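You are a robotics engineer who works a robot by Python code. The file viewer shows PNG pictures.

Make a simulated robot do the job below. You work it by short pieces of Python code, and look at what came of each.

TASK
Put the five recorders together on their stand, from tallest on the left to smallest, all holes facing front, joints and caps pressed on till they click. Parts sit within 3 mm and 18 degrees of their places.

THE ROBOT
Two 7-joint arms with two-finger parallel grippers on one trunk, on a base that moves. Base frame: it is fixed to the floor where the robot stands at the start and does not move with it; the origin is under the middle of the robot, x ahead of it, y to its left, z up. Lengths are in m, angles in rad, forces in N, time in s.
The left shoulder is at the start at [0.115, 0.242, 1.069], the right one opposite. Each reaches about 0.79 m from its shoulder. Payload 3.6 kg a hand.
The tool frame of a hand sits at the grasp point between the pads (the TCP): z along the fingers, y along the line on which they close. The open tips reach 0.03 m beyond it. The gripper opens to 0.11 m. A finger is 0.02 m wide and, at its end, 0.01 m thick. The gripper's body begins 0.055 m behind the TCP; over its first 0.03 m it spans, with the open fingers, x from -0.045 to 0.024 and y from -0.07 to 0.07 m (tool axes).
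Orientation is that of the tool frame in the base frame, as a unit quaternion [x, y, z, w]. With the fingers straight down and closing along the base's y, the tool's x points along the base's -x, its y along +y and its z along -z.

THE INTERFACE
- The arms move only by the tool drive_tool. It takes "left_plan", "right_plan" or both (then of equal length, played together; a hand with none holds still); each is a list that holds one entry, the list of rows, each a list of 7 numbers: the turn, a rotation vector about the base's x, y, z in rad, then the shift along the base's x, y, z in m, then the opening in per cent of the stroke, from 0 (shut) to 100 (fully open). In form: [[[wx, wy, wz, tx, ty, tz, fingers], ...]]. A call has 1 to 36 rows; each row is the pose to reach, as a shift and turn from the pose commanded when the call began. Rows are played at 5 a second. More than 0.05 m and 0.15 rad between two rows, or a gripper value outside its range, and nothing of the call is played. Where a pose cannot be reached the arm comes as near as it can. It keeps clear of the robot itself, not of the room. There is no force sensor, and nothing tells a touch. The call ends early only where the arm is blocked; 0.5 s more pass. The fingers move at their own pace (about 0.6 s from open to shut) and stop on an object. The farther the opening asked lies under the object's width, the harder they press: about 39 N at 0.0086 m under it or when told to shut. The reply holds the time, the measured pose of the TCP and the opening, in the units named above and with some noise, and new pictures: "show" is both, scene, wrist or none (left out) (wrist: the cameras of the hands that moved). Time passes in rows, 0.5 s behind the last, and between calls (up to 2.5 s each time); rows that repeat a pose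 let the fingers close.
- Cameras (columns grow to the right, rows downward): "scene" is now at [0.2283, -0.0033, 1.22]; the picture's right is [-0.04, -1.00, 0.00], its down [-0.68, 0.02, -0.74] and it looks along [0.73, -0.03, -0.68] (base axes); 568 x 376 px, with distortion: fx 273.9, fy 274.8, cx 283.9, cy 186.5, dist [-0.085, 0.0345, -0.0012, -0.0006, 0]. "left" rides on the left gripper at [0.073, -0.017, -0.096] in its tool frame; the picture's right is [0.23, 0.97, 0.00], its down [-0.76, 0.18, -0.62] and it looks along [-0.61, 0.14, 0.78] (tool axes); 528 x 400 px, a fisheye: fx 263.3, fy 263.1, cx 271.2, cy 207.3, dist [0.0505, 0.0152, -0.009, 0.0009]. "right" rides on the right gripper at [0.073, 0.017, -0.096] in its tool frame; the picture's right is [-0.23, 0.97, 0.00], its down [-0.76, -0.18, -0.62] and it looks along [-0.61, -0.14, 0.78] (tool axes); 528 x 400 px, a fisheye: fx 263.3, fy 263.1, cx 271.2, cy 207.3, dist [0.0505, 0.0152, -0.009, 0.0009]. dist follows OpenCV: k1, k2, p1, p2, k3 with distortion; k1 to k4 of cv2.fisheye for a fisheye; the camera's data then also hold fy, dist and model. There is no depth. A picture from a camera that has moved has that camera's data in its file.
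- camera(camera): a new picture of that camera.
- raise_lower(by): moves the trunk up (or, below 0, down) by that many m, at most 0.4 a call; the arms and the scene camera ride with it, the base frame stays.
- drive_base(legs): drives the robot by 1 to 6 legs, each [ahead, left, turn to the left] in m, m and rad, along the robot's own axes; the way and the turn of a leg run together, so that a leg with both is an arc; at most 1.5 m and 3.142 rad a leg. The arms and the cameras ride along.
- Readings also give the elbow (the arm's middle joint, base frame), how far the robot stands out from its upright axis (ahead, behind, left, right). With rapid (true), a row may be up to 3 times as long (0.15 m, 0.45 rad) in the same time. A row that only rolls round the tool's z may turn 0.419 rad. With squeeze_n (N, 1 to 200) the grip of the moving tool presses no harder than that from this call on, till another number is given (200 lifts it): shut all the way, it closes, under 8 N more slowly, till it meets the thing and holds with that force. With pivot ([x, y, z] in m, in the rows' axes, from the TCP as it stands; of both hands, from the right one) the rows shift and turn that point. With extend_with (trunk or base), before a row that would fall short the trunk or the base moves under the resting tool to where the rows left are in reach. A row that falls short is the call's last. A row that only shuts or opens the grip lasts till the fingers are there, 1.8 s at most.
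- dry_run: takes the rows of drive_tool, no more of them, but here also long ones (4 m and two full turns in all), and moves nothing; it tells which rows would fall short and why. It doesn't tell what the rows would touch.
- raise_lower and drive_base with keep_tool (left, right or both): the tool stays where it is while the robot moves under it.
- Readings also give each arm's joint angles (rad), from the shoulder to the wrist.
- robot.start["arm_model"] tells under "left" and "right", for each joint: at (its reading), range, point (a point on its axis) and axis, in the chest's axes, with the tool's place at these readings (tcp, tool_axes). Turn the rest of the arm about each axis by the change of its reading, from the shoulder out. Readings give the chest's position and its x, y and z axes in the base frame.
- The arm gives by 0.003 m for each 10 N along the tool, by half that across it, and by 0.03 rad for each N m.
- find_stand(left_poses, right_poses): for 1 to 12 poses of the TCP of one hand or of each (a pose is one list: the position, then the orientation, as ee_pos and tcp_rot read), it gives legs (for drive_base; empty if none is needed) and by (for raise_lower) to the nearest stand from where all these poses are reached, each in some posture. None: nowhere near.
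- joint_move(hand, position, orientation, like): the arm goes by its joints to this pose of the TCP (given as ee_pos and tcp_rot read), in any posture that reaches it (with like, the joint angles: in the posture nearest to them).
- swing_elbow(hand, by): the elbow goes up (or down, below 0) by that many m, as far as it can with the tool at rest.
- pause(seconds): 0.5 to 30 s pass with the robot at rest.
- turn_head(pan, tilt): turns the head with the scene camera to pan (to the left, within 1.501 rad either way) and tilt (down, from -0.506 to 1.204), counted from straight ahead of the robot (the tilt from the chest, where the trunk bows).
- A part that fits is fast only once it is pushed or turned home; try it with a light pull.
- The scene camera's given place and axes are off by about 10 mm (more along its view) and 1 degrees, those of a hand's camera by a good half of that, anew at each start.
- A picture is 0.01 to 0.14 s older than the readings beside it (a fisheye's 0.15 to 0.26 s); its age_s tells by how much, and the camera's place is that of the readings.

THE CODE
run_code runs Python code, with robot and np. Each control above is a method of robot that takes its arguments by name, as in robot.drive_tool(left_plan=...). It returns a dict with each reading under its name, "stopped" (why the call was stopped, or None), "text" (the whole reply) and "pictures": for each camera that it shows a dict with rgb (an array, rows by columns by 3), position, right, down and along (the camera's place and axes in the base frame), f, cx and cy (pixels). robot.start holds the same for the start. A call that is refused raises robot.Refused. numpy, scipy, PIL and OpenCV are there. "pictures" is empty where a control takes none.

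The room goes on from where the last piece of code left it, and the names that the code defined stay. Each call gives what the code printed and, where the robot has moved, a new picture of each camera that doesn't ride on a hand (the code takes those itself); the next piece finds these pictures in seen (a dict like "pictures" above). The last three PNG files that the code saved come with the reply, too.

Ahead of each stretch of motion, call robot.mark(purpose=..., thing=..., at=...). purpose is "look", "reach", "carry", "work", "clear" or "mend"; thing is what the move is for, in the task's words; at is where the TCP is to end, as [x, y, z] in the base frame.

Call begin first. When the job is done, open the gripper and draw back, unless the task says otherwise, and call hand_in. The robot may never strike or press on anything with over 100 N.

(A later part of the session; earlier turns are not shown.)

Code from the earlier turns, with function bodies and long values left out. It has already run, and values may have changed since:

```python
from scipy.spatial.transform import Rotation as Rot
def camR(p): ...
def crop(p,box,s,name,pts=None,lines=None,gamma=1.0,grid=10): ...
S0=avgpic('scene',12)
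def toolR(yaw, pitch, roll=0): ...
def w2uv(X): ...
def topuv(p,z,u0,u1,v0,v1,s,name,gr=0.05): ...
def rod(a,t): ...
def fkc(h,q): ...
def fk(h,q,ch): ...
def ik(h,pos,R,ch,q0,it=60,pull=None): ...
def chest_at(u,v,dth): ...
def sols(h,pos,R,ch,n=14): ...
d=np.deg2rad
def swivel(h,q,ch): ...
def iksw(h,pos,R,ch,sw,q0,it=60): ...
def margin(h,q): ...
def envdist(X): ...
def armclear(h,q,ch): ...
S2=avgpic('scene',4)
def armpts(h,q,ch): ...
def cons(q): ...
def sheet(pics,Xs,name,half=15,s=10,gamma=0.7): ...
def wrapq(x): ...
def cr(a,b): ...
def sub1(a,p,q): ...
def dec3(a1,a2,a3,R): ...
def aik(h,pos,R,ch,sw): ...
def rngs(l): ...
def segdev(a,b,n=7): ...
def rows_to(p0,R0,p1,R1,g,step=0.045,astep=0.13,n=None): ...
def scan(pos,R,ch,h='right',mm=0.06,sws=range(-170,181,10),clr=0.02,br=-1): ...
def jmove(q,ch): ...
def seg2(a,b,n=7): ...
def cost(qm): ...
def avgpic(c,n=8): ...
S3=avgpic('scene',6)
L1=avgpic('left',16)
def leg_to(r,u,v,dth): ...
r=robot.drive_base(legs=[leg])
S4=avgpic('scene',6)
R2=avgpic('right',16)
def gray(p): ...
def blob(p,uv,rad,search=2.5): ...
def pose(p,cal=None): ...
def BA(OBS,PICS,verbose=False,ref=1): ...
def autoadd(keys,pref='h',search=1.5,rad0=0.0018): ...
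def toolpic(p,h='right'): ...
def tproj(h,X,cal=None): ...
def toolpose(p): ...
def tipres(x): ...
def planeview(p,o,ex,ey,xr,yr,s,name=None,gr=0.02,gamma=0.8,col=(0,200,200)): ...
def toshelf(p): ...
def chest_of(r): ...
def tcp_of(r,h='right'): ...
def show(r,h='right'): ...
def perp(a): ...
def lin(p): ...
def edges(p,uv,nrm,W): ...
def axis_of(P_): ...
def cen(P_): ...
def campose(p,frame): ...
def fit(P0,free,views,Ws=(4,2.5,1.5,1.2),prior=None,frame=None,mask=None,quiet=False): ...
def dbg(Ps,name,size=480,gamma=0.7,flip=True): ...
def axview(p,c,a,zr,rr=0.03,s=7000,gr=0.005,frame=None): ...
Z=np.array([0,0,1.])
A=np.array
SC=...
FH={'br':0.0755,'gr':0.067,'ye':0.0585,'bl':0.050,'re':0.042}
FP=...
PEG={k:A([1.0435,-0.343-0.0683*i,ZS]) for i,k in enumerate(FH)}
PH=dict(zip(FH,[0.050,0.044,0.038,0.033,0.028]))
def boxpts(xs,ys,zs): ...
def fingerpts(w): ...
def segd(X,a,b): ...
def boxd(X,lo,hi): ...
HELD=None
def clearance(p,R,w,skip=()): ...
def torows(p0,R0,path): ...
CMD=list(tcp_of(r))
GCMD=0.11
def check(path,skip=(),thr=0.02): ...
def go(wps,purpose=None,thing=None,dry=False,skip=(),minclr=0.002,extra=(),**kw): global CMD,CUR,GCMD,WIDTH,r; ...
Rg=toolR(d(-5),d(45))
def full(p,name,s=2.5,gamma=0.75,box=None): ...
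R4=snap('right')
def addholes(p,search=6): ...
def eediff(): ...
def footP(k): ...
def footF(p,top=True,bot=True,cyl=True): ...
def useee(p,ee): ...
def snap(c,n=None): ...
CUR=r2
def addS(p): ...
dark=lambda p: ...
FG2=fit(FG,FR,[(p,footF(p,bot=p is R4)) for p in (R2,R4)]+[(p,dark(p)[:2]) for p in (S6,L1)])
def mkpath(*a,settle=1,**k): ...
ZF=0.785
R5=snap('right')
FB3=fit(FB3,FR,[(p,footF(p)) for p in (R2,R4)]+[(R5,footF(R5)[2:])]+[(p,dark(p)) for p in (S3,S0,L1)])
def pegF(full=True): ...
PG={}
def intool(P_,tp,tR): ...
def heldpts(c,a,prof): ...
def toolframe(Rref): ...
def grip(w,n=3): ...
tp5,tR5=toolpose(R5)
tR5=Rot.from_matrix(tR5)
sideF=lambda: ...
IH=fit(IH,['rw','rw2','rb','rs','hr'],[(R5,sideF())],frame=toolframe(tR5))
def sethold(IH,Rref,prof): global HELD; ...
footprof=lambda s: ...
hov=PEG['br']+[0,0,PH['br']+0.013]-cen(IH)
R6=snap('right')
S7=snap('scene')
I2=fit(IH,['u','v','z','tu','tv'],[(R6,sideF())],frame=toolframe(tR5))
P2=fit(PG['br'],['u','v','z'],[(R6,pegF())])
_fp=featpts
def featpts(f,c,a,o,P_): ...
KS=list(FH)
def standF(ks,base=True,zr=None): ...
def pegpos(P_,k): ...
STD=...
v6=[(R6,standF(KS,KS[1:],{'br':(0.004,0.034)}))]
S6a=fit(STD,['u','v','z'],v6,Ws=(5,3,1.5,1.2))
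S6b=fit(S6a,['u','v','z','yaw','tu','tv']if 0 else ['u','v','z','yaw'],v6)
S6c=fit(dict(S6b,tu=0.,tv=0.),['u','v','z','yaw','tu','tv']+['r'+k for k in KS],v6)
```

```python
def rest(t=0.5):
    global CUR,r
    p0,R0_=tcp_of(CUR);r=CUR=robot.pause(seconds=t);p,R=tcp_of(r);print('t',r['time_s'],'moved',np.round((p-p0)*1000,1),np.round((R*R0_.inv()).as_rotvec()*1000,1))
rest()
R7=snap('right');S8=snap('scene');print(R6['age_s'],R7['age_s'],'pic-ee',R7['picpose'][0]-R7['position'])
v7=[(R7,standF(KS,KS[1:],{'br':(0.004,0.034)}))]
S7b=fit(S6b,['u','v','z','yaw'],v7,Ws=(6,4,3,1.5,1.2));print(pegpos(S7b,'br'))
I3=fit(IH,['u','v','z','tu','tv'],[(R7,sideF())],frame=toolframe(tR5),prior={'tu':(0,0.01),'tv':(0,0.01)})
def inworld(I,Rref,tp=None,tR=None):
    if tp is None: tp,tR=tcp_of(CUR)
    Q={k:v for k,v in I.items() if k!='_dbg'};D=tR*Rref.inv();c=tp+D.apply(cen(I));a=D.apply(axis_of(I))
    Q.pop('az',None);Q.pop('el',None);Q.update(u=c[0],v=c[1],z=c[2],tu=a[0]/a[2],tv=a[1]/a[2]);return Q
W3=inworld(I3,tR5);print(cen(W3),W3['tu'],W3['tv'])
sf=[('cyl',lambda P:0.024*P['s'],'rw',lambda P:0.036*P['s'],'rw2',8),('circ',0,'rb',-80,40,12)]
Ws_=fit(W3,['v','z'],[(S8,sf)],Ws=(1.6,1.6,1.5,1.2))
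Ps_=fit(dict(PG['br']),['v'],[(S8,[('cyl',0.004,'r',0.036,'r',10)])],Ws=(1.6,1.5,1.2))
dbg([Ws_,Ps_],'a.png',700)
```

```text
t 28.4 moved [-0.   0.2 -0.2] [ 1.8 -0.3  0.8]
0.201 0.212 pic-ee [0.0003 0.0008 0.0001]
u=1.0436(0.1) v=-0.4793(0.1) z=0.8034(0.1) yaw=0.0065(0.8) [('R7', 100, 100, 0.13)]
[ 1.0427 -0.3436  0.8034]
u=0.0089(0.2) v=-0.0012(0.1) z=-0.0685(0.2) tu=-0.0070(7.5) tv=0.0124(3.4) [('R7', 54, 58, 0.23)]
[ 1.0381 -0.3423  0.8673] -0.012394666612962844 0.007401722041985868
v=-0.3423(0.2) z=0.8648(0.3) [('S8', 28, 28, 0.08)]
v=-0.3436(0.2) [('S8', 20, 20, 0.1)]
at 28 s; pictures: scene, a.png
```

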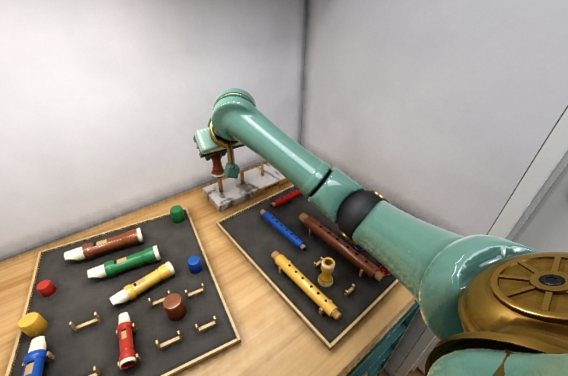

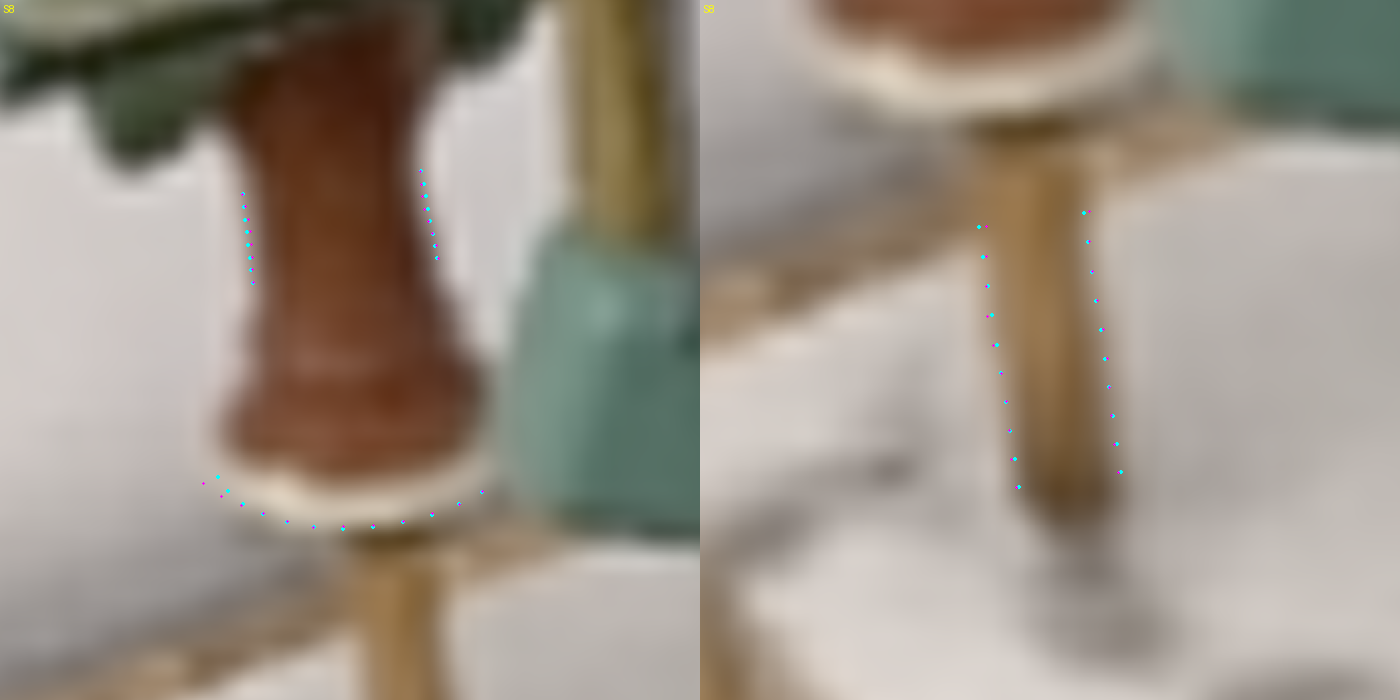

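```python
def align(Wd,T,axis=Z,gain=1.0):
    # Wd: held part as it now stands in the shelf frame; returns the command that brings its origin to T, upright
    tp,tR=tcp_of(CUR);a=axis_of(Wd);D=Rot.from_rotvec(cr(a,axis)*gain)
    return CMD[0]+(T+D.apply(tp-cen(Wd))-tp),D*CMD[1]
W3.update(u=1.039,tu=-0.008)
T=pegpos(S7b,'br');pc,Rc=align(W3,T);print(pc,pc-CMD[0])
go([(pc+[0,0,0.058],Rc,None,0.012),(pc+[0,0,0.036],Rc,None,0.010)],'carry','foot of the brown (tallest) recorder',skip=('brP',),blend=0.003,settle=0)
rest();R8=snap('right');full(R8,'b.png',2)
S8b=fit(S7b,['u','v','z','yaw'],[(R8,standF(KS,KS,{'br':(0.004,0.016)}))],Ws=(4,3,1.5,1.2));print(pegpos(S8b,'br'))
I4=fit(I3,['u','v','z','tu','tv'],[(R8,sideF())],frame=toolframe(tR5),prior={'tu':(0,0.01),'tv':(0,0.01)});W4=inworld(I4,tR5);print(cen(W4),W4['tu'],W4['tv'])
```

```text
[ 1.0352 -0.344   0.8708] [ 0.0042 -0.0017 -0.0637]
4 rows; clear {}
err mm [-1.1 -0.5  2.4] mrad [-2.  -2.5  1.6]
t 29.7 stopped None tcp [ 1.0341 -0.3445  0.9092] w 0.0296 q [ 1.16  0.58 -0.49  1.42  0.96 -1.6   0.96] sw 43 elb [ 0.649 -0.425  0.936] chest [ 0.37  -0.048  1.085] {'table': 0.071, 'back': 0.097}
t 30.2 moved [0. 0. 0.] [0.3 1.8 0.1]
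u=1.0433(0.1) v=-0.4805(0.1) z=0.8039(0.1) yaw=0.0065(0.6) [('R8', 105, 105, 0.14)]
[ 1.0424 -0.3447  0.8039]
u=0.0072(0.2) v=-0.0008(0.1) z=-0.0686(0.2) tu=0.0197(9.2) tv=0.0059(3.6) [('R8', 51, 58, 0.21)]
[ 1.0408 -0.3446  0.8406] 0.026973019912689092 -0.004173970921954291
at 30 s; pictures: scene, b.png
```

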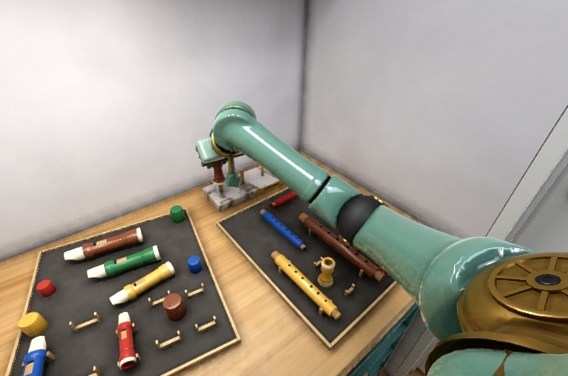

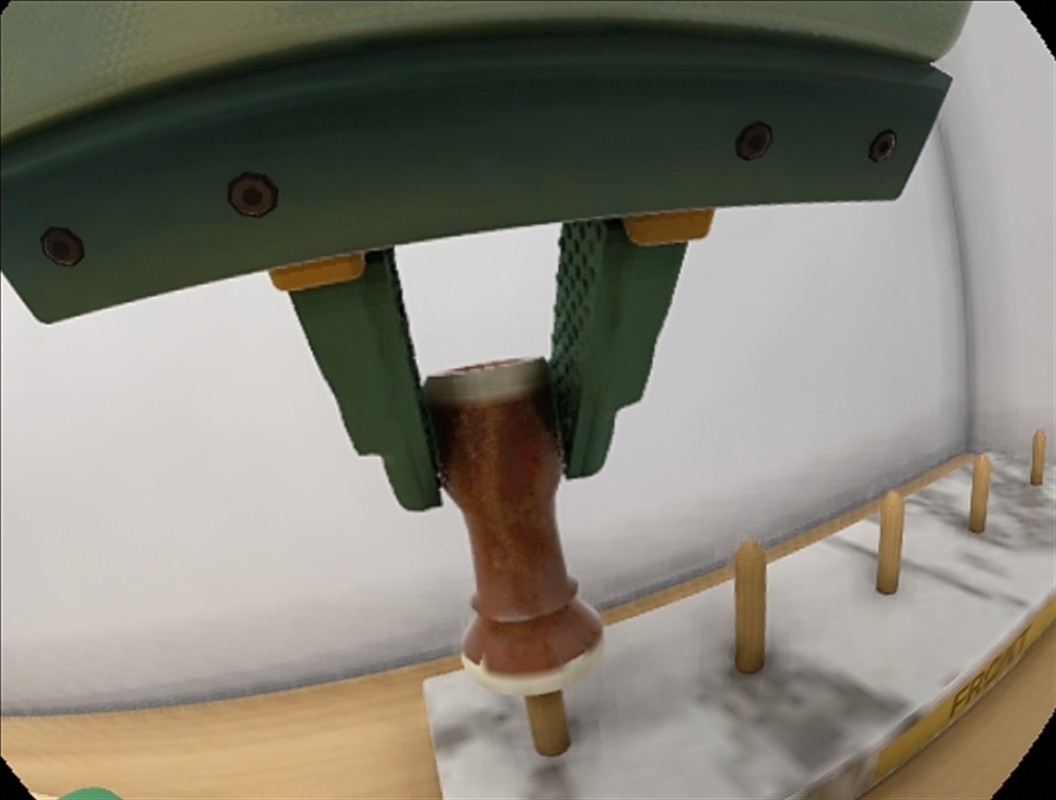

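```python
go([(CMD[0]+[-0.0022,0,-0.008],Rc,None,0.012),(CMD[0]+[-0.0022,0,-0.0355],Rc,None,0.012)],'carry','foot of the brown (tallest) recorder',skip=('brP','stand'),blend=0.003,settle=0)
rest();R9=snap('right');full(R9,'b.png',2)
S9b=fit(S8b,['u','v','z','yaw'],[(R9,standF(KS[1:4]))],Ws=(4,3,1.5,1.2));print(pegpos(S9b,'br'))
I5=fit(I3,['u','v','z','tu','tv'],[(R9,sideF())],frame=toolframe(tR5),prior={'tu':(0,0.02),'tv':(0,0.02)});W5=inworld(I5,tR5);print(cen(W5),W5['tu'],W5['tv'])
full(R9,'a.png',8,box=(200,30,330,130))
```

```text
4 rows; clear {'tray': (0.0144, 'held', 3)}
err mm [-1.1 -0.6  3.5] mrad [  1.  -12.1   5.7]
t 31.3 stopped None tcp [ 1.0319 -0.3445  0.8748] w 0.0296 q [ 1.09  0.59 -0.5   1.42  0.89 -1.49  0.94] sw 44 elb [ 0.642 -0.43   0.922] chest [ 0.37  -0.047  1.085] {'table': 0.056}
t 31.8 moved [0.  0.1 0. ] [-1.8  0.3 -0.8]
u=1.0426(0.2) v=-0.4799(0.3) z=0.8043(0.2) yaw=0.0113(1.8) [('R9', 63, 63, 0.11)]
[ 1.0411 -0.3441  0.8043]
u=0.0073(0.2) v=-0.0012(0.1) z=-0.0686(0.2) tu=0.0228(8.5) tv=0.0115(3.4) [('R9', 53, 58, 0.33)]
[ 1.0394 -0.3449  0.8062] 0.01895048658667249 0.0006101267825429723
at 32 s; pictures: scene, b.png, a.png
```

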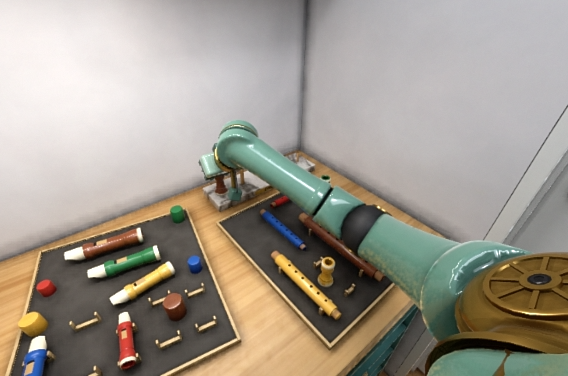

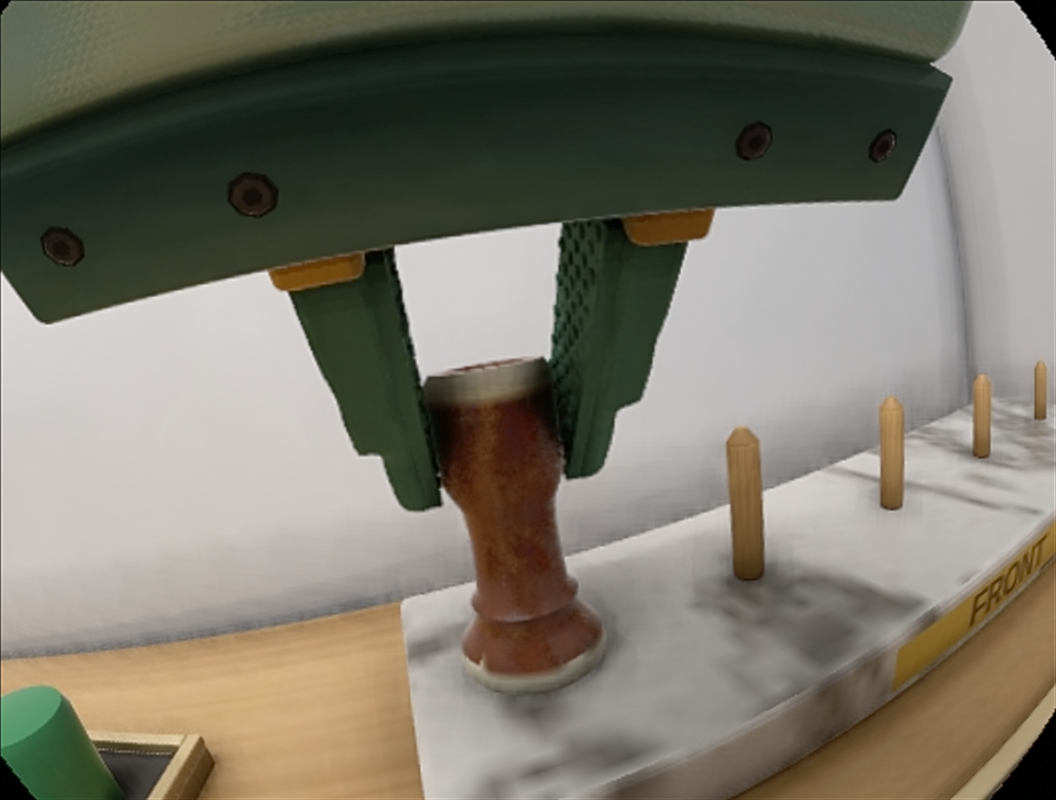

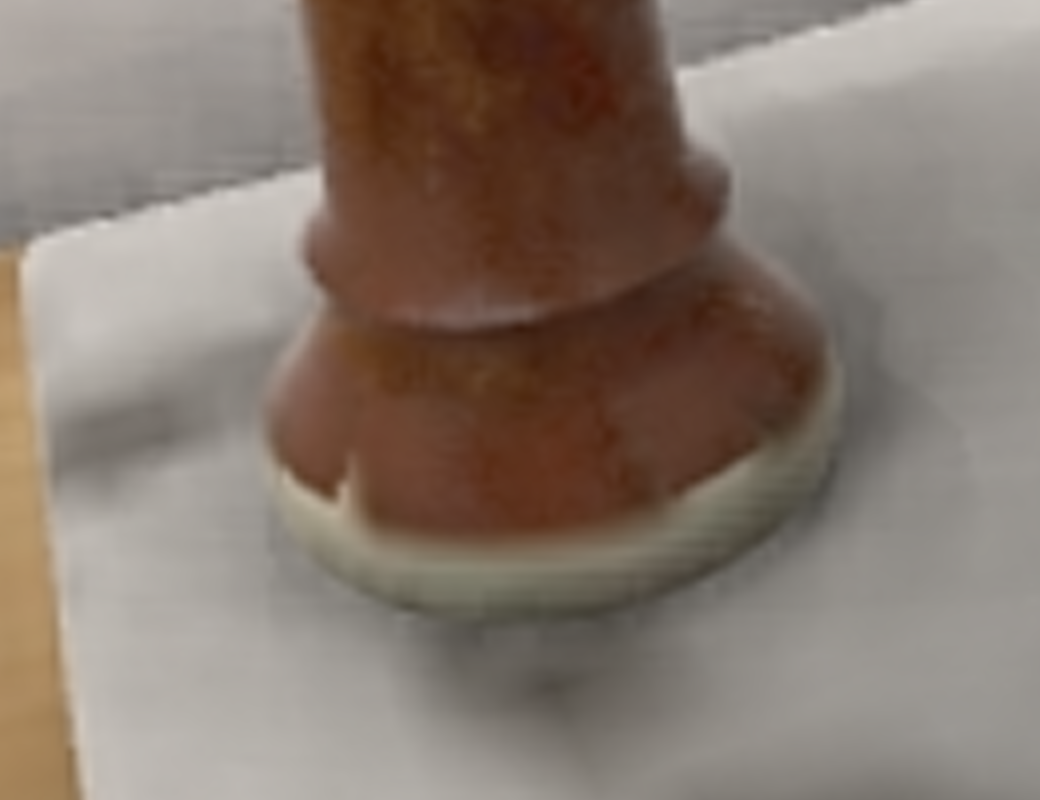

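```python
PLACED={}
def release(w,thing):
    global HELD
    HELD=None
    return [(CMD[0],CMD[1],w)]
def go2(pre,wps,*a,**k):
    # pre: rows at the present pose (opening), then the path
    g0=pre[-1][2] if pre else GCMD;kw={x:k.pop(x) for x in ('blend','settle','vmax','wmax') if x in k}
    return go([],*a,extra=pre+mkpath(CMD[0],CMD[1],g0,wps,**kw),**k)
def addfoot(k):
    s=FH[k]/0.0755;SC[k+'F']=(PEG[k]+[0,0,0.01*s],PEG[k]+[0,0,0.066*s],0.0155*s);SC.pop(k+'P',None)
pre=release(0.048,'');addfoot('br')
zt_=CMD[1].as_matrix()[:,2]
go2(pre,[(CMD[0]-0.045*zt_,CMD[1],None)],'clear','foot of the brown (tallest) recorder',skip=('brF',),settle=0)
Rg=toolR(d(-8),d(45));zt=Rg.as_matrix()[:,2]
pg=A([FG2['u'],FG2['v'],FG2['z']+FG2['H']-0.0125])-0.014*zt
go([(pg-0.065*zt+[0,0,0.005],Rg,0.044),(pg,Rg,None,0.025)],'reach','foot of the green recorder',settle=0)
rest();R10=snap('right');print(addholes(R10));full(R10,'b.png',2)
FG3=fit(FG2,['u','v','z'],[(R10,footF(R10)[2:])]);dbg(FG3,'a.png',600)
```

```text
4 rows; clear {}
err mm [-1.2  0.2  0.9] mrad [-1.   1.1  6.2]
t 33.3 stopped None tcp [ 1.0003 -0.3412  0.9043] w 0.0476 q [ 1.06  0.64 -0.46  1.6   0.99 -1.68  1.05] sw 44 elb [ 0.627 -0.448  0.92 ] chest [ 0.371 -0.048  1.085] {'table': 0.056}
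12 rows; clear {'grF': (0.0071, 'fing', 11), 'brF': (0.0153, 'fing', 0)}
err mm [-2.  -0.6  1. ] mrad [-4.2  4.5 -1.9]
t 36.0 stopped None tcp [ 0.8569 -0.5613  0.8506] w 0.0443 q [ 0.08  1.09  0.3   1.82  1.2  -1.21  0.7 ] sw 66 elb [ 0.44  -0.566  0.939] chest [ 0.37  -0.048  1.085] {'table': 0.065, 'right': 0.065}
t 36.5 moved [-0.   0.2  0.3] [-1.7 -4.2  1.9]
[]
u=0.8669(0.3) v=-0.5623(0.1) z=0.7910(0.1) [('R10', 26, 34, 0.27)]
at 37 s; pictures: scene, b.png, a.png
```

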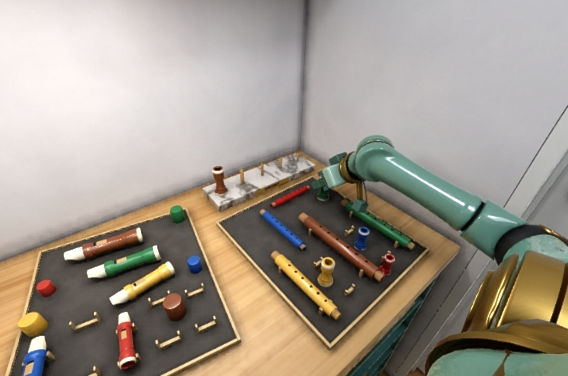

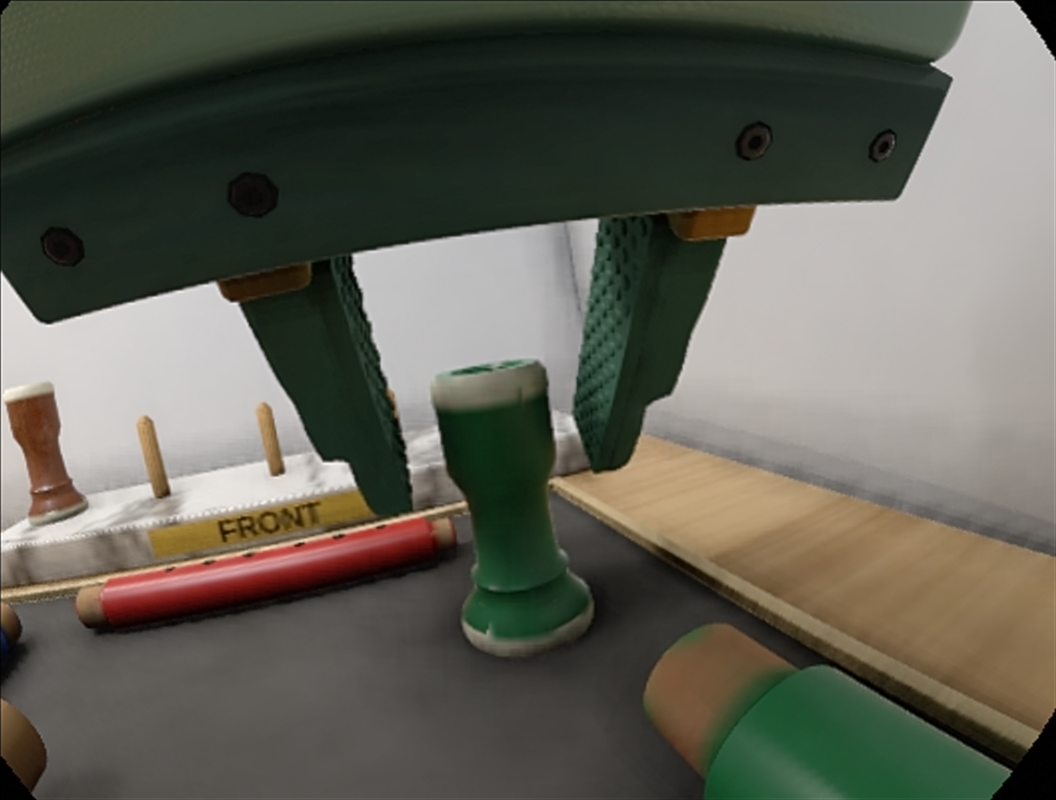

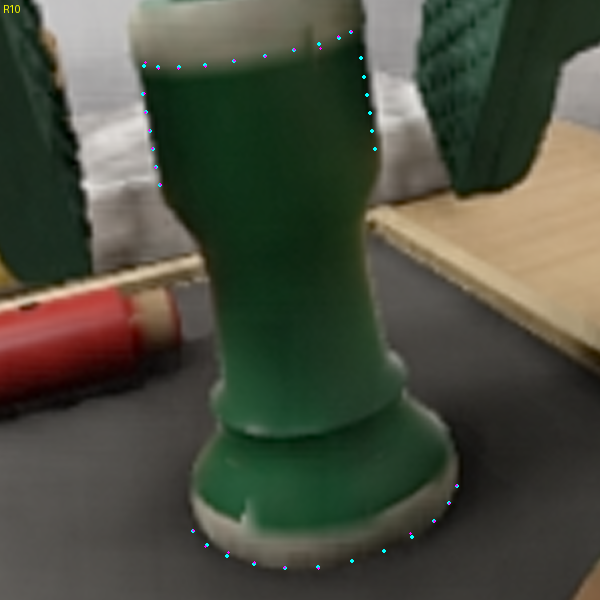

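```python
def footIH(F,p,free=('v','z','rw','rw2','rb','rs','hr','H')):
    tp,tR=toolpose(p);tR=Rot.from_matrix(tR);Q={k:v for k,v in F.items() if k!='_dbg'};Q.update(rw=0.0108*Q['s'],rw2=0.0103*Q['s'])
    Q=fit(Q,[k for k in free if k!='H'],[(p,sideF())]);Q.update(zip('uvz',cen(Q)-tp));Q.update(tu=0.,tv=0.);return Q,tR
def carryfoot(k,IH,Rref,Rp,name,via=None,lift=0.04):
    sethold(IH,Rref,footprof(IH['s']));SC.pop(k+'F',None)
    hov=PEG[k]+[0,0,PH[k]+0.010]-(Rp*Rref.inv()).apply(cen(IH));zp=Rp.as_matrix()[:,2];back=-zp*[1,1,0]/np.linalg.norm(zp[:2])
    wps=[(CMD[0]+[0,0,lift],CMD[1],None)]+(via or [])+[(hov+0.06*back+[0,0,0.012],Rp,None),(hov,Rp,None)]
    return go(wps,'carry','foot of the %s recorder'%name,minclr=-0.001,settle=0)
def aimfoot(k,IH,Rref,ks,tag):
    rest();p=snap('right')
    S_=fit(STD,['u','v','z'],[(p,standF(ks,[x for x in ks if x!=k],{k:(0.004,PH[k]-0.016)}))],Ws=(5,3,1.5,1.2))
    I=fit(IH,['v','z'],[(p,sideF())],frame=toolframe(Rref));print('in hand',cen(I)-cen(IH))
    Wd=inworld(I,Rref);T=pegpos(S_,k);print('peg',T,'foot',cen(Wd),Wd['tu'],Wd['tv']);dbg([S_,I],'a.png',750);full(p,'b.png',2)
    return Wd,T,p
IH,Rref=footIH(dict(FG3,u=0.868),R10);print(cen(IH))
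go([],'reach','foot of the green recorder',extra=grip(0.017,1),skip=('grF',))
carryfoot('gr',IH,Rref,toolR(d(-6),d(45)),'green')
Wd,T,p=aimfoot('gr',IH,Rref,KS[1:],'')
```

```text
v=-0.5630(0.0) z=0.7893(0.2) rw=0.0093(0.1) rw2=0.0093(0.1) rb=0.0164(0.2) rs=0.0130(0.1) hr=0.0045(0.2) [('R10', 53, 58, 0.23)]
[ 0.0111 -0.0019 -0.0616]
1 rows; clear {}
err mm [-0.7  0.4  0.8] mrad [-5.   4.7 -0.1]
t 37.1 stopped None tcp [ 0.8583 -0.5604  0.8504] w 0.027 q [ 0.08  1.09  0.3   1.82  1.2  -1.21  0.7 ] sw 66 elb [ 0.44  -0.566  0.939] chest [ 0.37  -0.048  1.085] {'table': 0.066, 'right': 0.066}
10 rows; clear {'tray': (0.0124, 'held', 0), 'grP': (0.0095, 'held', 8)}
err mm [-0.6  0.4 -0.8] mrad [-2.6  2.5  5.3]
t 39.6 stopped None tcp [ 1.0294 -0.4095  0.9183] w 0.027 q [ 1.14  0.7  -0.44  1.39  1.03 -1.54  0.84] sw 44 elb [ 0.634 -0.46   0.947] chest [ 0.37  -0.049  1.086] {'table': 0.082}
t 40.1 moved [ 1.6  1.  -0.2] [ 0.7 -0.1 -1.8]
u=1.0445(0.1) v=-0.4788(0.1) z=0.8021(0.1) [('R11', 79, 79, 0.14)]
v=-0.0016(0.1) z=-0.0616(0.1) [('R11', 54, 58, 0.36)]
in hand [0.     0.0003 0.    ]
peg [ 1.044  -0.4109  0.8021] foot [ 1.0421 -0.4094  0.8565] 0.0022967846600794907 -0.004117065248547568
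at 40 s; pictures: scene, a.png, b.png
```

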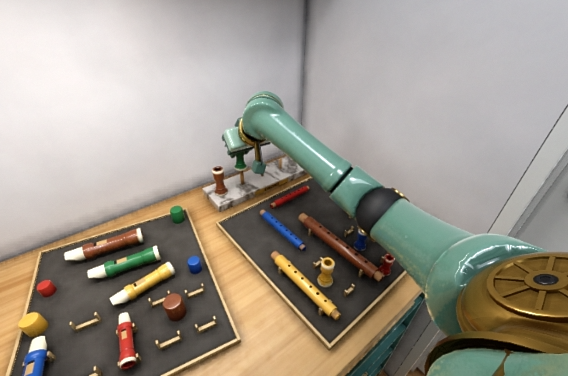

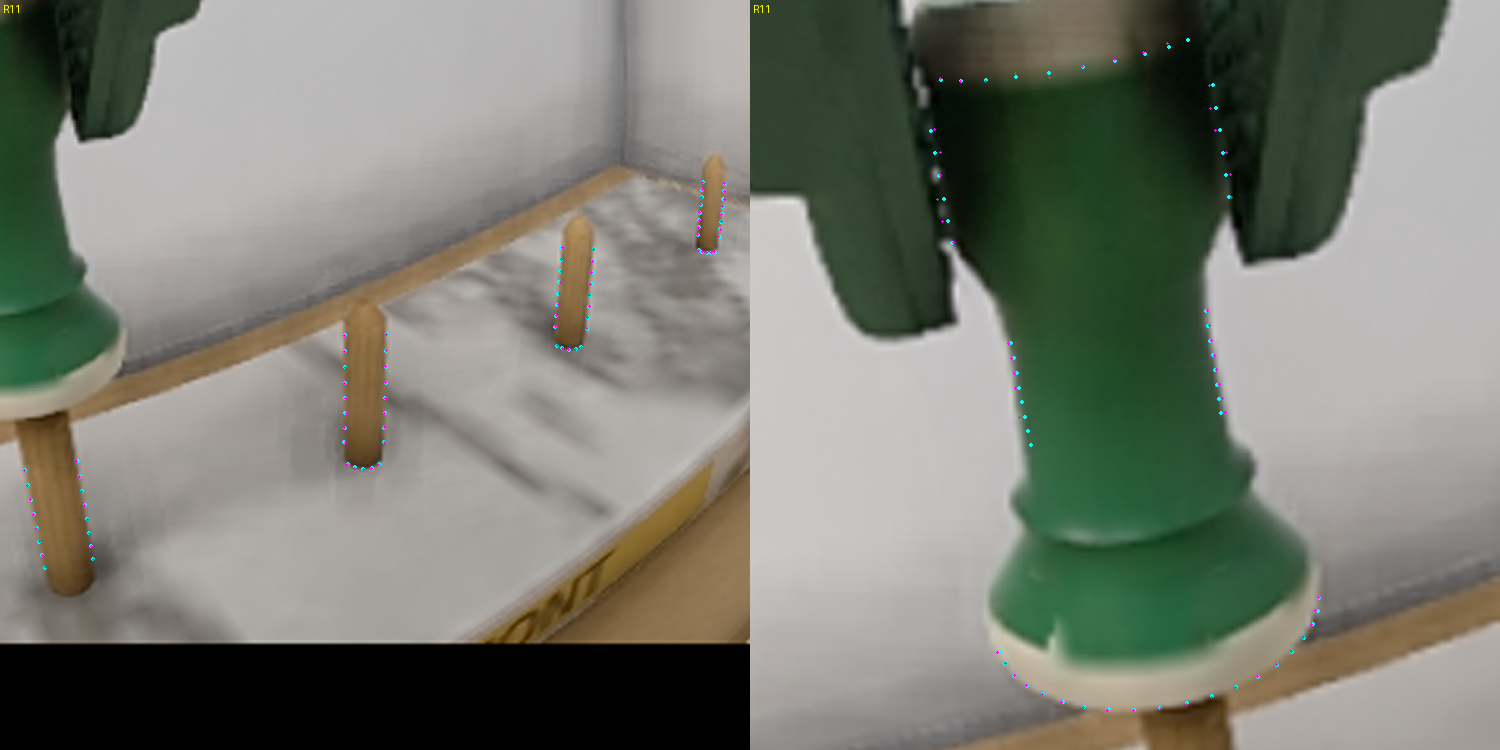

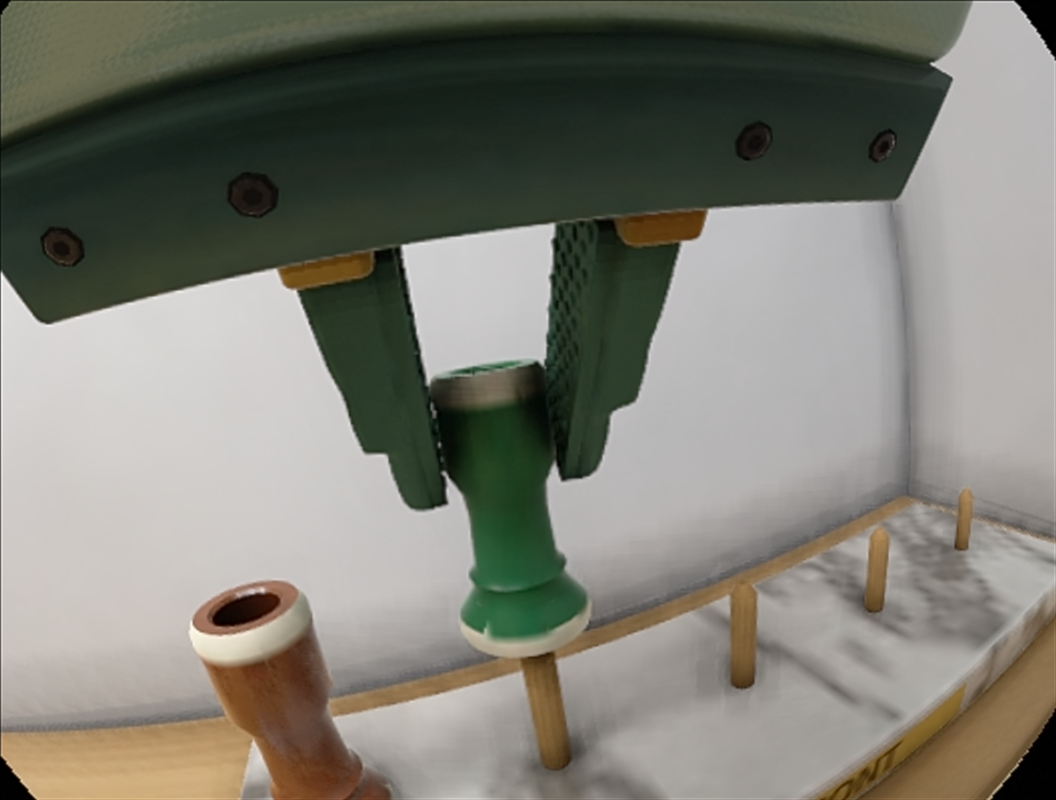

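```python
def lowerfoot(k,Wd,T,IH,Rref,name,over=0.0,ks=None):
    pc,Rc=align(Wd,T);print('corr',pc-CMD[0])
    go([(pc+[0,0,PH[k]+0.005],Rc,None,0.012),(pc+[0,0,PH[k]-0.008],Rc,None,0.008),(pc+[0,0,-over],Rc,None,0.014)],'carry','foot of the %s recorder'%name,skip=(k+'P','stand','tray'),blend=0.003,settle=0)
    rest();p=snap('right');full(p,'b.png',2)
    I=fit(IH,['u','v','z','tu','tv'],[(p,sideF())],frame=toolframe(Rref),prior={'tu':(0,0.02),'tv':(0,0.02)});W_=inworld(I,Rref);print('in hand',cen(I)-cen(IH),'foot',cen(W_),W_['tu'],W_['tv'])
    if ks: S_=fit(STD,['u','v','z'],[(p,standF(ks))],Ws=(5,3,1.5,1.2));print('peg',pegpos(S_,k))
    return p
p=lowerfoot('gr',Wd,T,IH,Rref,'green',0.0,KS[2:])
```

```text
corr [ 0.0018 -0.0013 -0.0544]
6 rows; clear {}
err mm [-2.   0.7  0.7] mrad [ 0.2 -5.9  3.5]
t 41.6 stopped None tcp [ 1.0299 -0.4104  0.8654] w 0.027 q [ 1.05  0.69 -0.45  1.35  0.93 -1.37  0.8 ] sw 46 elb [ 0.622 -0.457  0.926] chest [ 0.37  -0.049  1.086] {'table': 0.063, 'back': 0.099}
t 42.1 moved [ 0.   0.  -0.2] [-0.3  2.7  1.7]
u=0.0086(0.2) v=-0.0012(0.1) z=-0.0600(0.3) tu=-0.0283(10.9) tv=0.0114(3.9) [('R12', 52, 58, 0.23)]
in hand [-0.0025  0.0007  0.0015] foot [ 1.0389 -0.4112  0.8052] -0.03429550194455174 0.008405241773479608
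u=1.0421(0.2) v=-0.4793(0.2) z=0.8025(0.1) [('R12', 63, 63, 0.17)]
peg [ 1.0416 -0.4114  0.8025]
at 42 s; pictures: scene, b.png
```

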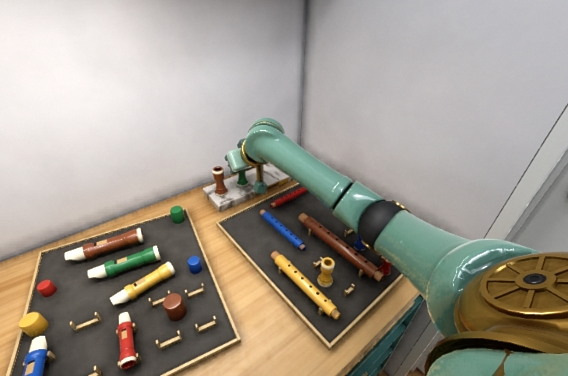

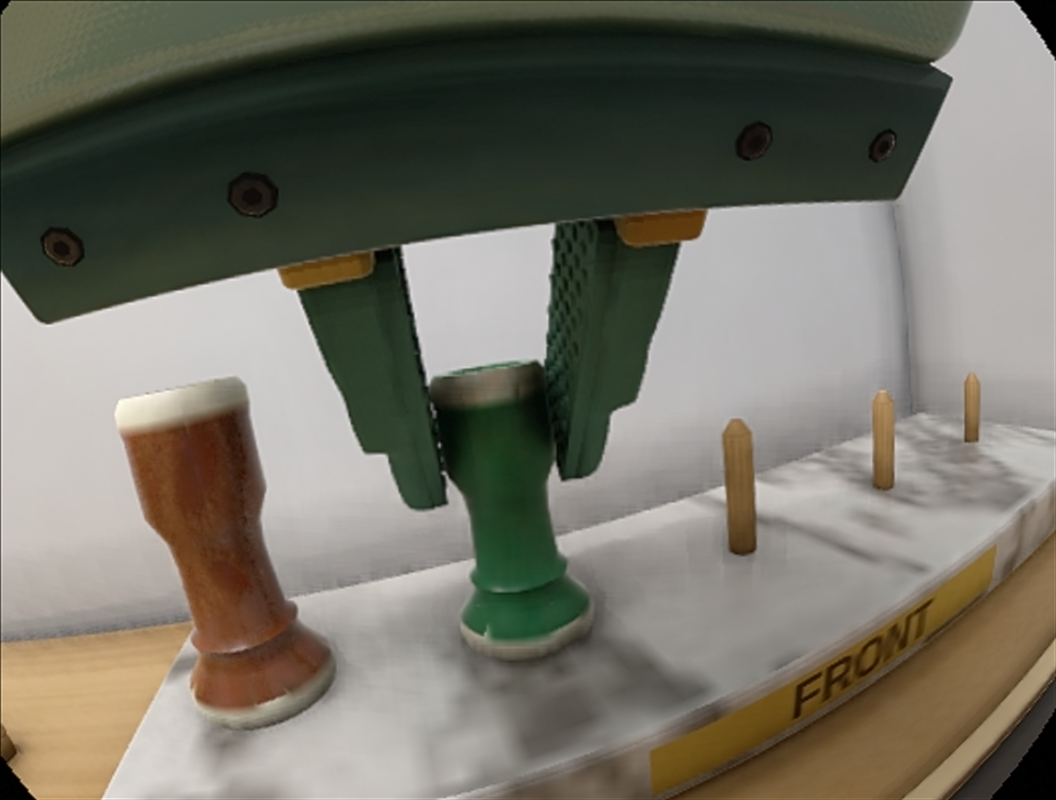

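```python
FF={}
for k,top in (('ye',0.8435),('bl',0.8357),('re',0.8301)):
    P0=footP(k);s=P0['s'];P0.update(z=0.7885,H=top-0.7885,rs=0.0143*s**0.8,ri=0.0085*s**0.8,rb=0.0185*s**0.85,hr=0.0056*s)
    vs=[S4,S3,S0,S2]+([L1] if k=='ye' else [])
    FF[k]=fit(P0,['u','v','z','H','ri','rs','rb'],[(p,dark(p)[:(2 if (k=='re' and p is S4) else 3)]) for p in vs],Ws=(1.6,1.5,1.2,1.2),prior={'z':(0.7885,0.0005)})
    FP[k]=cen(FF[k])[:2];SC[k+'F']=(A([*FP[k],ZF]),A([*FP[k],FF[k]['z']+FF[k]['H']-0.006]),SC[k+'F'][2])
dbg(list(FF.values()),'a.png',320)
ch=chest_of(CUR)
def footgrasp(k,yaw,pitch,g=0.014):
    R=toolR(d(yaw),d(pitch));F=FF[k];return A([F['u'],F['v'],F['z']+F['H']-0.0135*F['s']])-g*R.as_matrix()[:,2],R
H0=HELD;HELD=None
for k,yaws in (('ye',(-110,-95,-80,30,45,60)),('bl',(-10,0,15,30)),('re',(0,20,35,50))):
    for yw in yaws:
        p_,R_=footgrasp(k,yw,45,0.016);z_=R_.as_matrix()[:,2]
        print(k,yw,rngs(scan(p_,R_,ch,sws=range(0,131,10))),'| pre',rngs(scan(p_-0.04*z_,R_,ch,sws=range(0,131,10))),'| lift',rngs(scan(p_+[0,0,0.05],R_,ch,sws=range(0,131,10))),check([(p_,R_,0.036)],skip=(k+'F',),thr=0.012))
HELD=H0
```

```text
u=0.6745(0.3) v=-0.3781(0.2) z=0.7881(0.4) H=0.0549(0.5) ri=0.0068(0.1) rs=0.0119(0.3) rb=0.0154(0.3) [('S4', 26, 26, 0.13), ('S3', 26, 26, 0.13), ('S0', 26, 26, 0.16), ('S2', 26, 26, 0.11), ('L1', 26, 26, 0.16)]
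u=0.6906(0.5) v=-0.5031(0.5) z=0.7885(0.5) H=0.0482(0.6) ri=0.0064(0.2) rs=0.0098(0.3) rb=0.0092(0.5) [('S4', 26, 26, 0.13), ('S3', 26, 26, 0.09), ('S0', 26, 26, 0.13), ('S2', 26, 26, 0.17)]
u=0.6142(0.4) v=-0.4920(0.4) z=0.7886(0.4) H=0.0402(0.5) ri=0.0056(0.2) rs=0.0090(0.3) rb=0.0126(0.5) [('S4', 18, 18, 0.16), ('S3', 26, 26, 0.11), ('S0', 26, 26, 0.12), ('S2', 26, 26, 0.07)]
ye -110 110..130 | pre 110..130 | lift 110..130 {}
ye -95 110..130 | pre 110..130 | lift 110..130 {}
ye -80 110..130 | pre 110..130 | lift - {}
ye 30 - | pre - | lift - {}
ye 45 20..130 | pre 20..130 | lift - {}
ye 60 20..120 | pre 30..120 | lift 30..120 {}
bl -10 - | pre - | lift - {'brB': (0.0088, 'fing', 0)}
bl 0 0..130 | pre - | lift 10..130 {'brB': (0.0078, 'fing', 0)}
bl 15 10..130 | pre 10..130 | lift 10..130 {'brB': (0.0078, 'fing', 0)}
bl 30 10..120 | pre 20..120 | lift 20..120 {'brB': (0.0091, 'fing', 0)}
re 0 - | pre - | lift - {'brB': (-0.006, 'fing', 0)}
re 20 10..80,100..130 | pre 20..80,120..130 | lift 20..80,100..130 {'brB': (-0.0059, 'fing', 0)}
re 35 20..120 | pre 30..80,100..120 | lift 30..120 {'brB': (-0.0034, 'fing', 0)}
re 50 30..120 | pre 30..110 | lift 30..110 {'brB': (0.0015, 'fing', 0)}
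at 42 s; pictures: a.png
```

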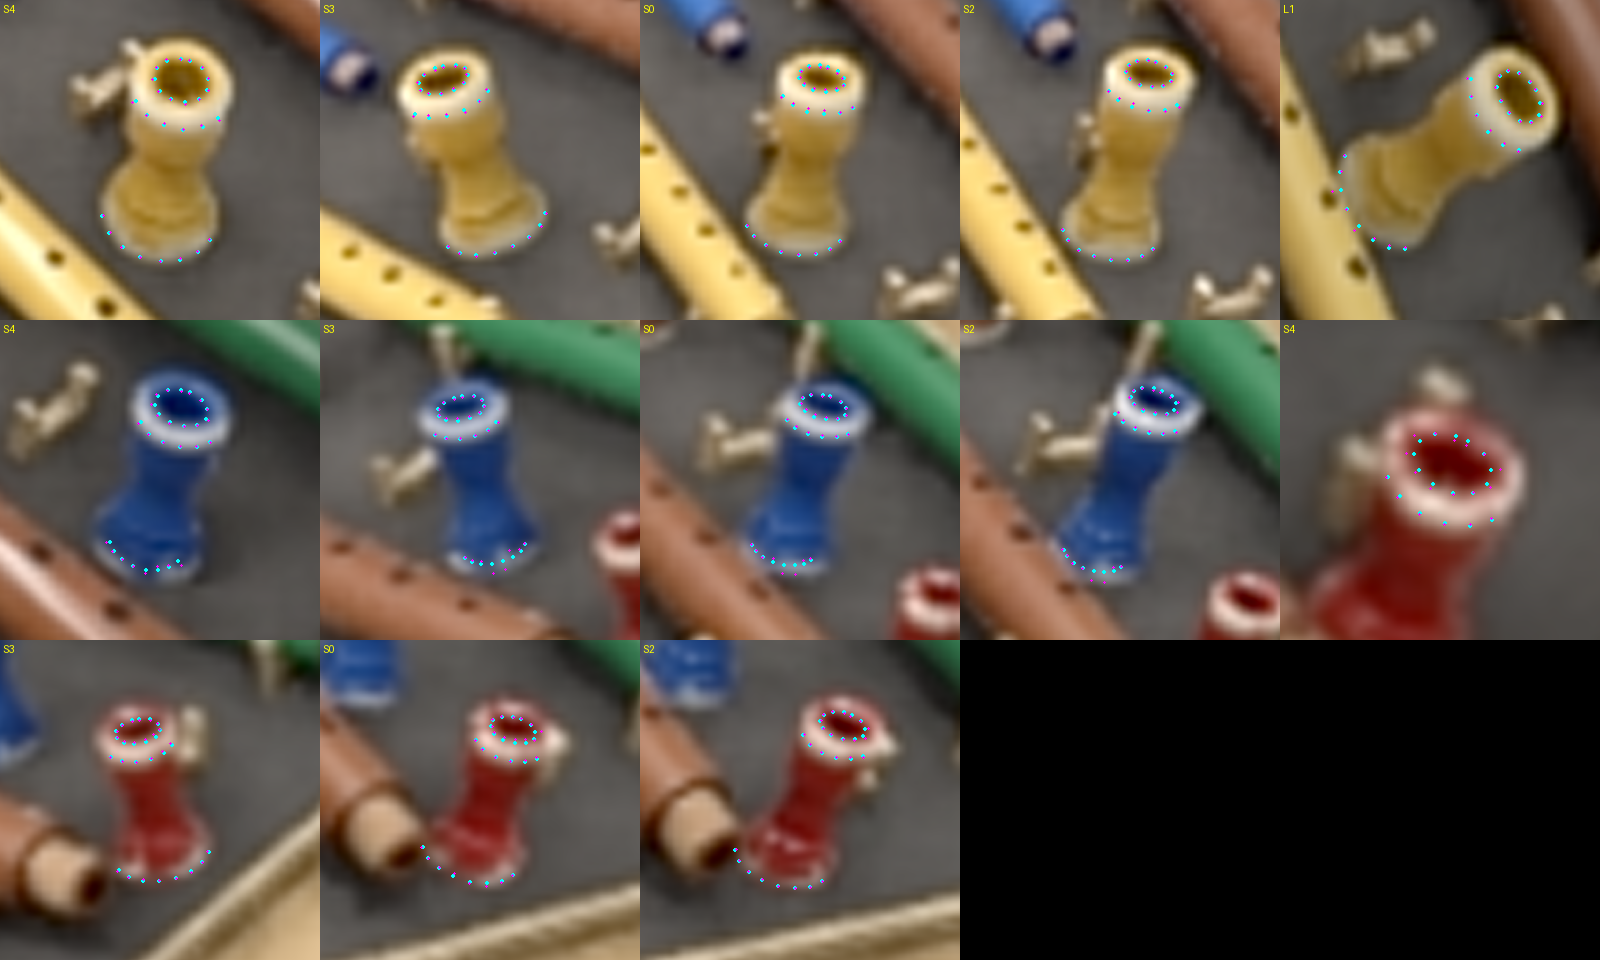

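```python
def letgo(w,thing,skip,back=0.04,up=0.0):
    pre=release(w,'');zt_=CMD[1].as_matrix()[:,2]
    return go2(pre,[(CMD[0]-back*zt_+[0,0,up],CMD[1],None)],'clear',thing,skip=skip,settle=0)
addfoot('gr');letgo(0.044,'foot of the green recorder',('grF',),0.035,0.008)
pg,Rg=footgrasp('ye',60,45,0.016)
go([(pg+[0.03,-0.01,0.06],Rg,0.042),(pg,Rg,None,0.022)],'reach','foot of the yellow recorder',settle=0)
rest();p=snap('right');print(addholes(p));full(p,'b.png',2)
```

```text
4 rows; clear {'brF': (0.0151, 'fing', 0)}
err mm [-0.3  0.   0.9] mrad [-0.  -3.2  5.2]
t 44.2 stopped None tcp [ 1.0069 -0.4084  0.8983] w 0.0442 q [ 1.03  0.74 -0.42  1.51  1.02 -1.52  0.9 ] sw 47 elb [ 0.613 -0.473  0.928] chest [ 0.369 -0.049  1.087] {'table': 0.068}
14 rows; clear {'yeB': (0.0173, 'fing', 13), 'yeF': (-0.0021, 'fing', 11)}
NOT RUN: clearance
t 44.7 moved [-0.1  0.   0.2] [2.2 1.5 0.8]
[]
at 45 s; pictures: scene, b.png
```

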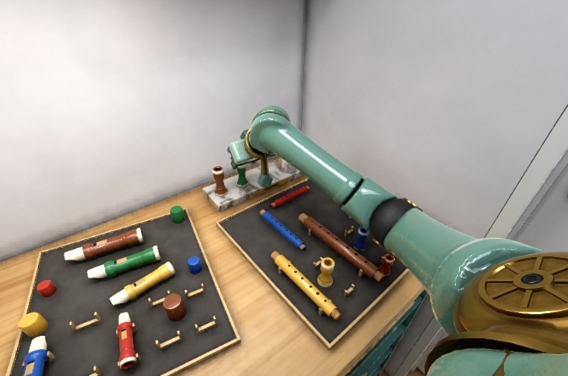

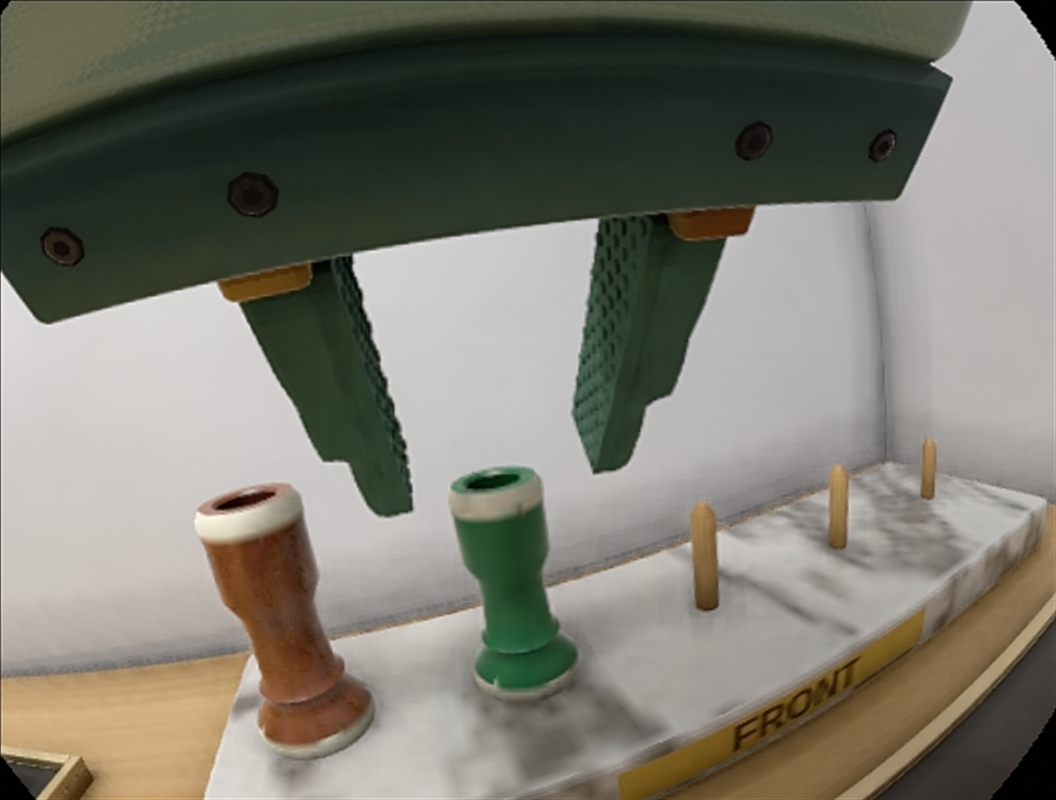

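```python
RA=p
_go=go
def go(*a,**k):
    x=_go(*a,**k)
    if x is None and not k.get('dry'): raise RuntimeError('not run')
    return x
go([(pg+[0,0,0.06],Rg,0.042),(pg,Rg,None,0.022)],'reach','foot of the yellow recorder',settle=0,blend=0.025)
rest();p=snap('right');print(addholes(p));full(p,'b.png',2)
```

```text
13 rows; clear {'yeB': (0.0173, 'fing', 12), 'yeF': (0.008, 'fing', 12)}
err mm [-1.1  0.7  0.1] mrad [ 2.1 -5.7 -2.3]
t 47.7 stopped None tcp [ 0.6677 -0.3872  0.844 ] w 0.0416 q [-0.39  0.77  0.75  2.28  2.12 -1.63 -0.34] sw 60 elb [ 0.323 -0.531  0.899] chest [ 0.371 -0.05   1.084] {'table': 0.058}
t 48.2 moved [ 0.1 -0.1  0.2] [-0.7  1.7  0.5]
[('hbr3', [6.6, -0.6]), ('hbr4', [8.1, -0.8]), ('hbr5', [14.2, 3.9])]
at 48 s; pictures: scene, b.png
```

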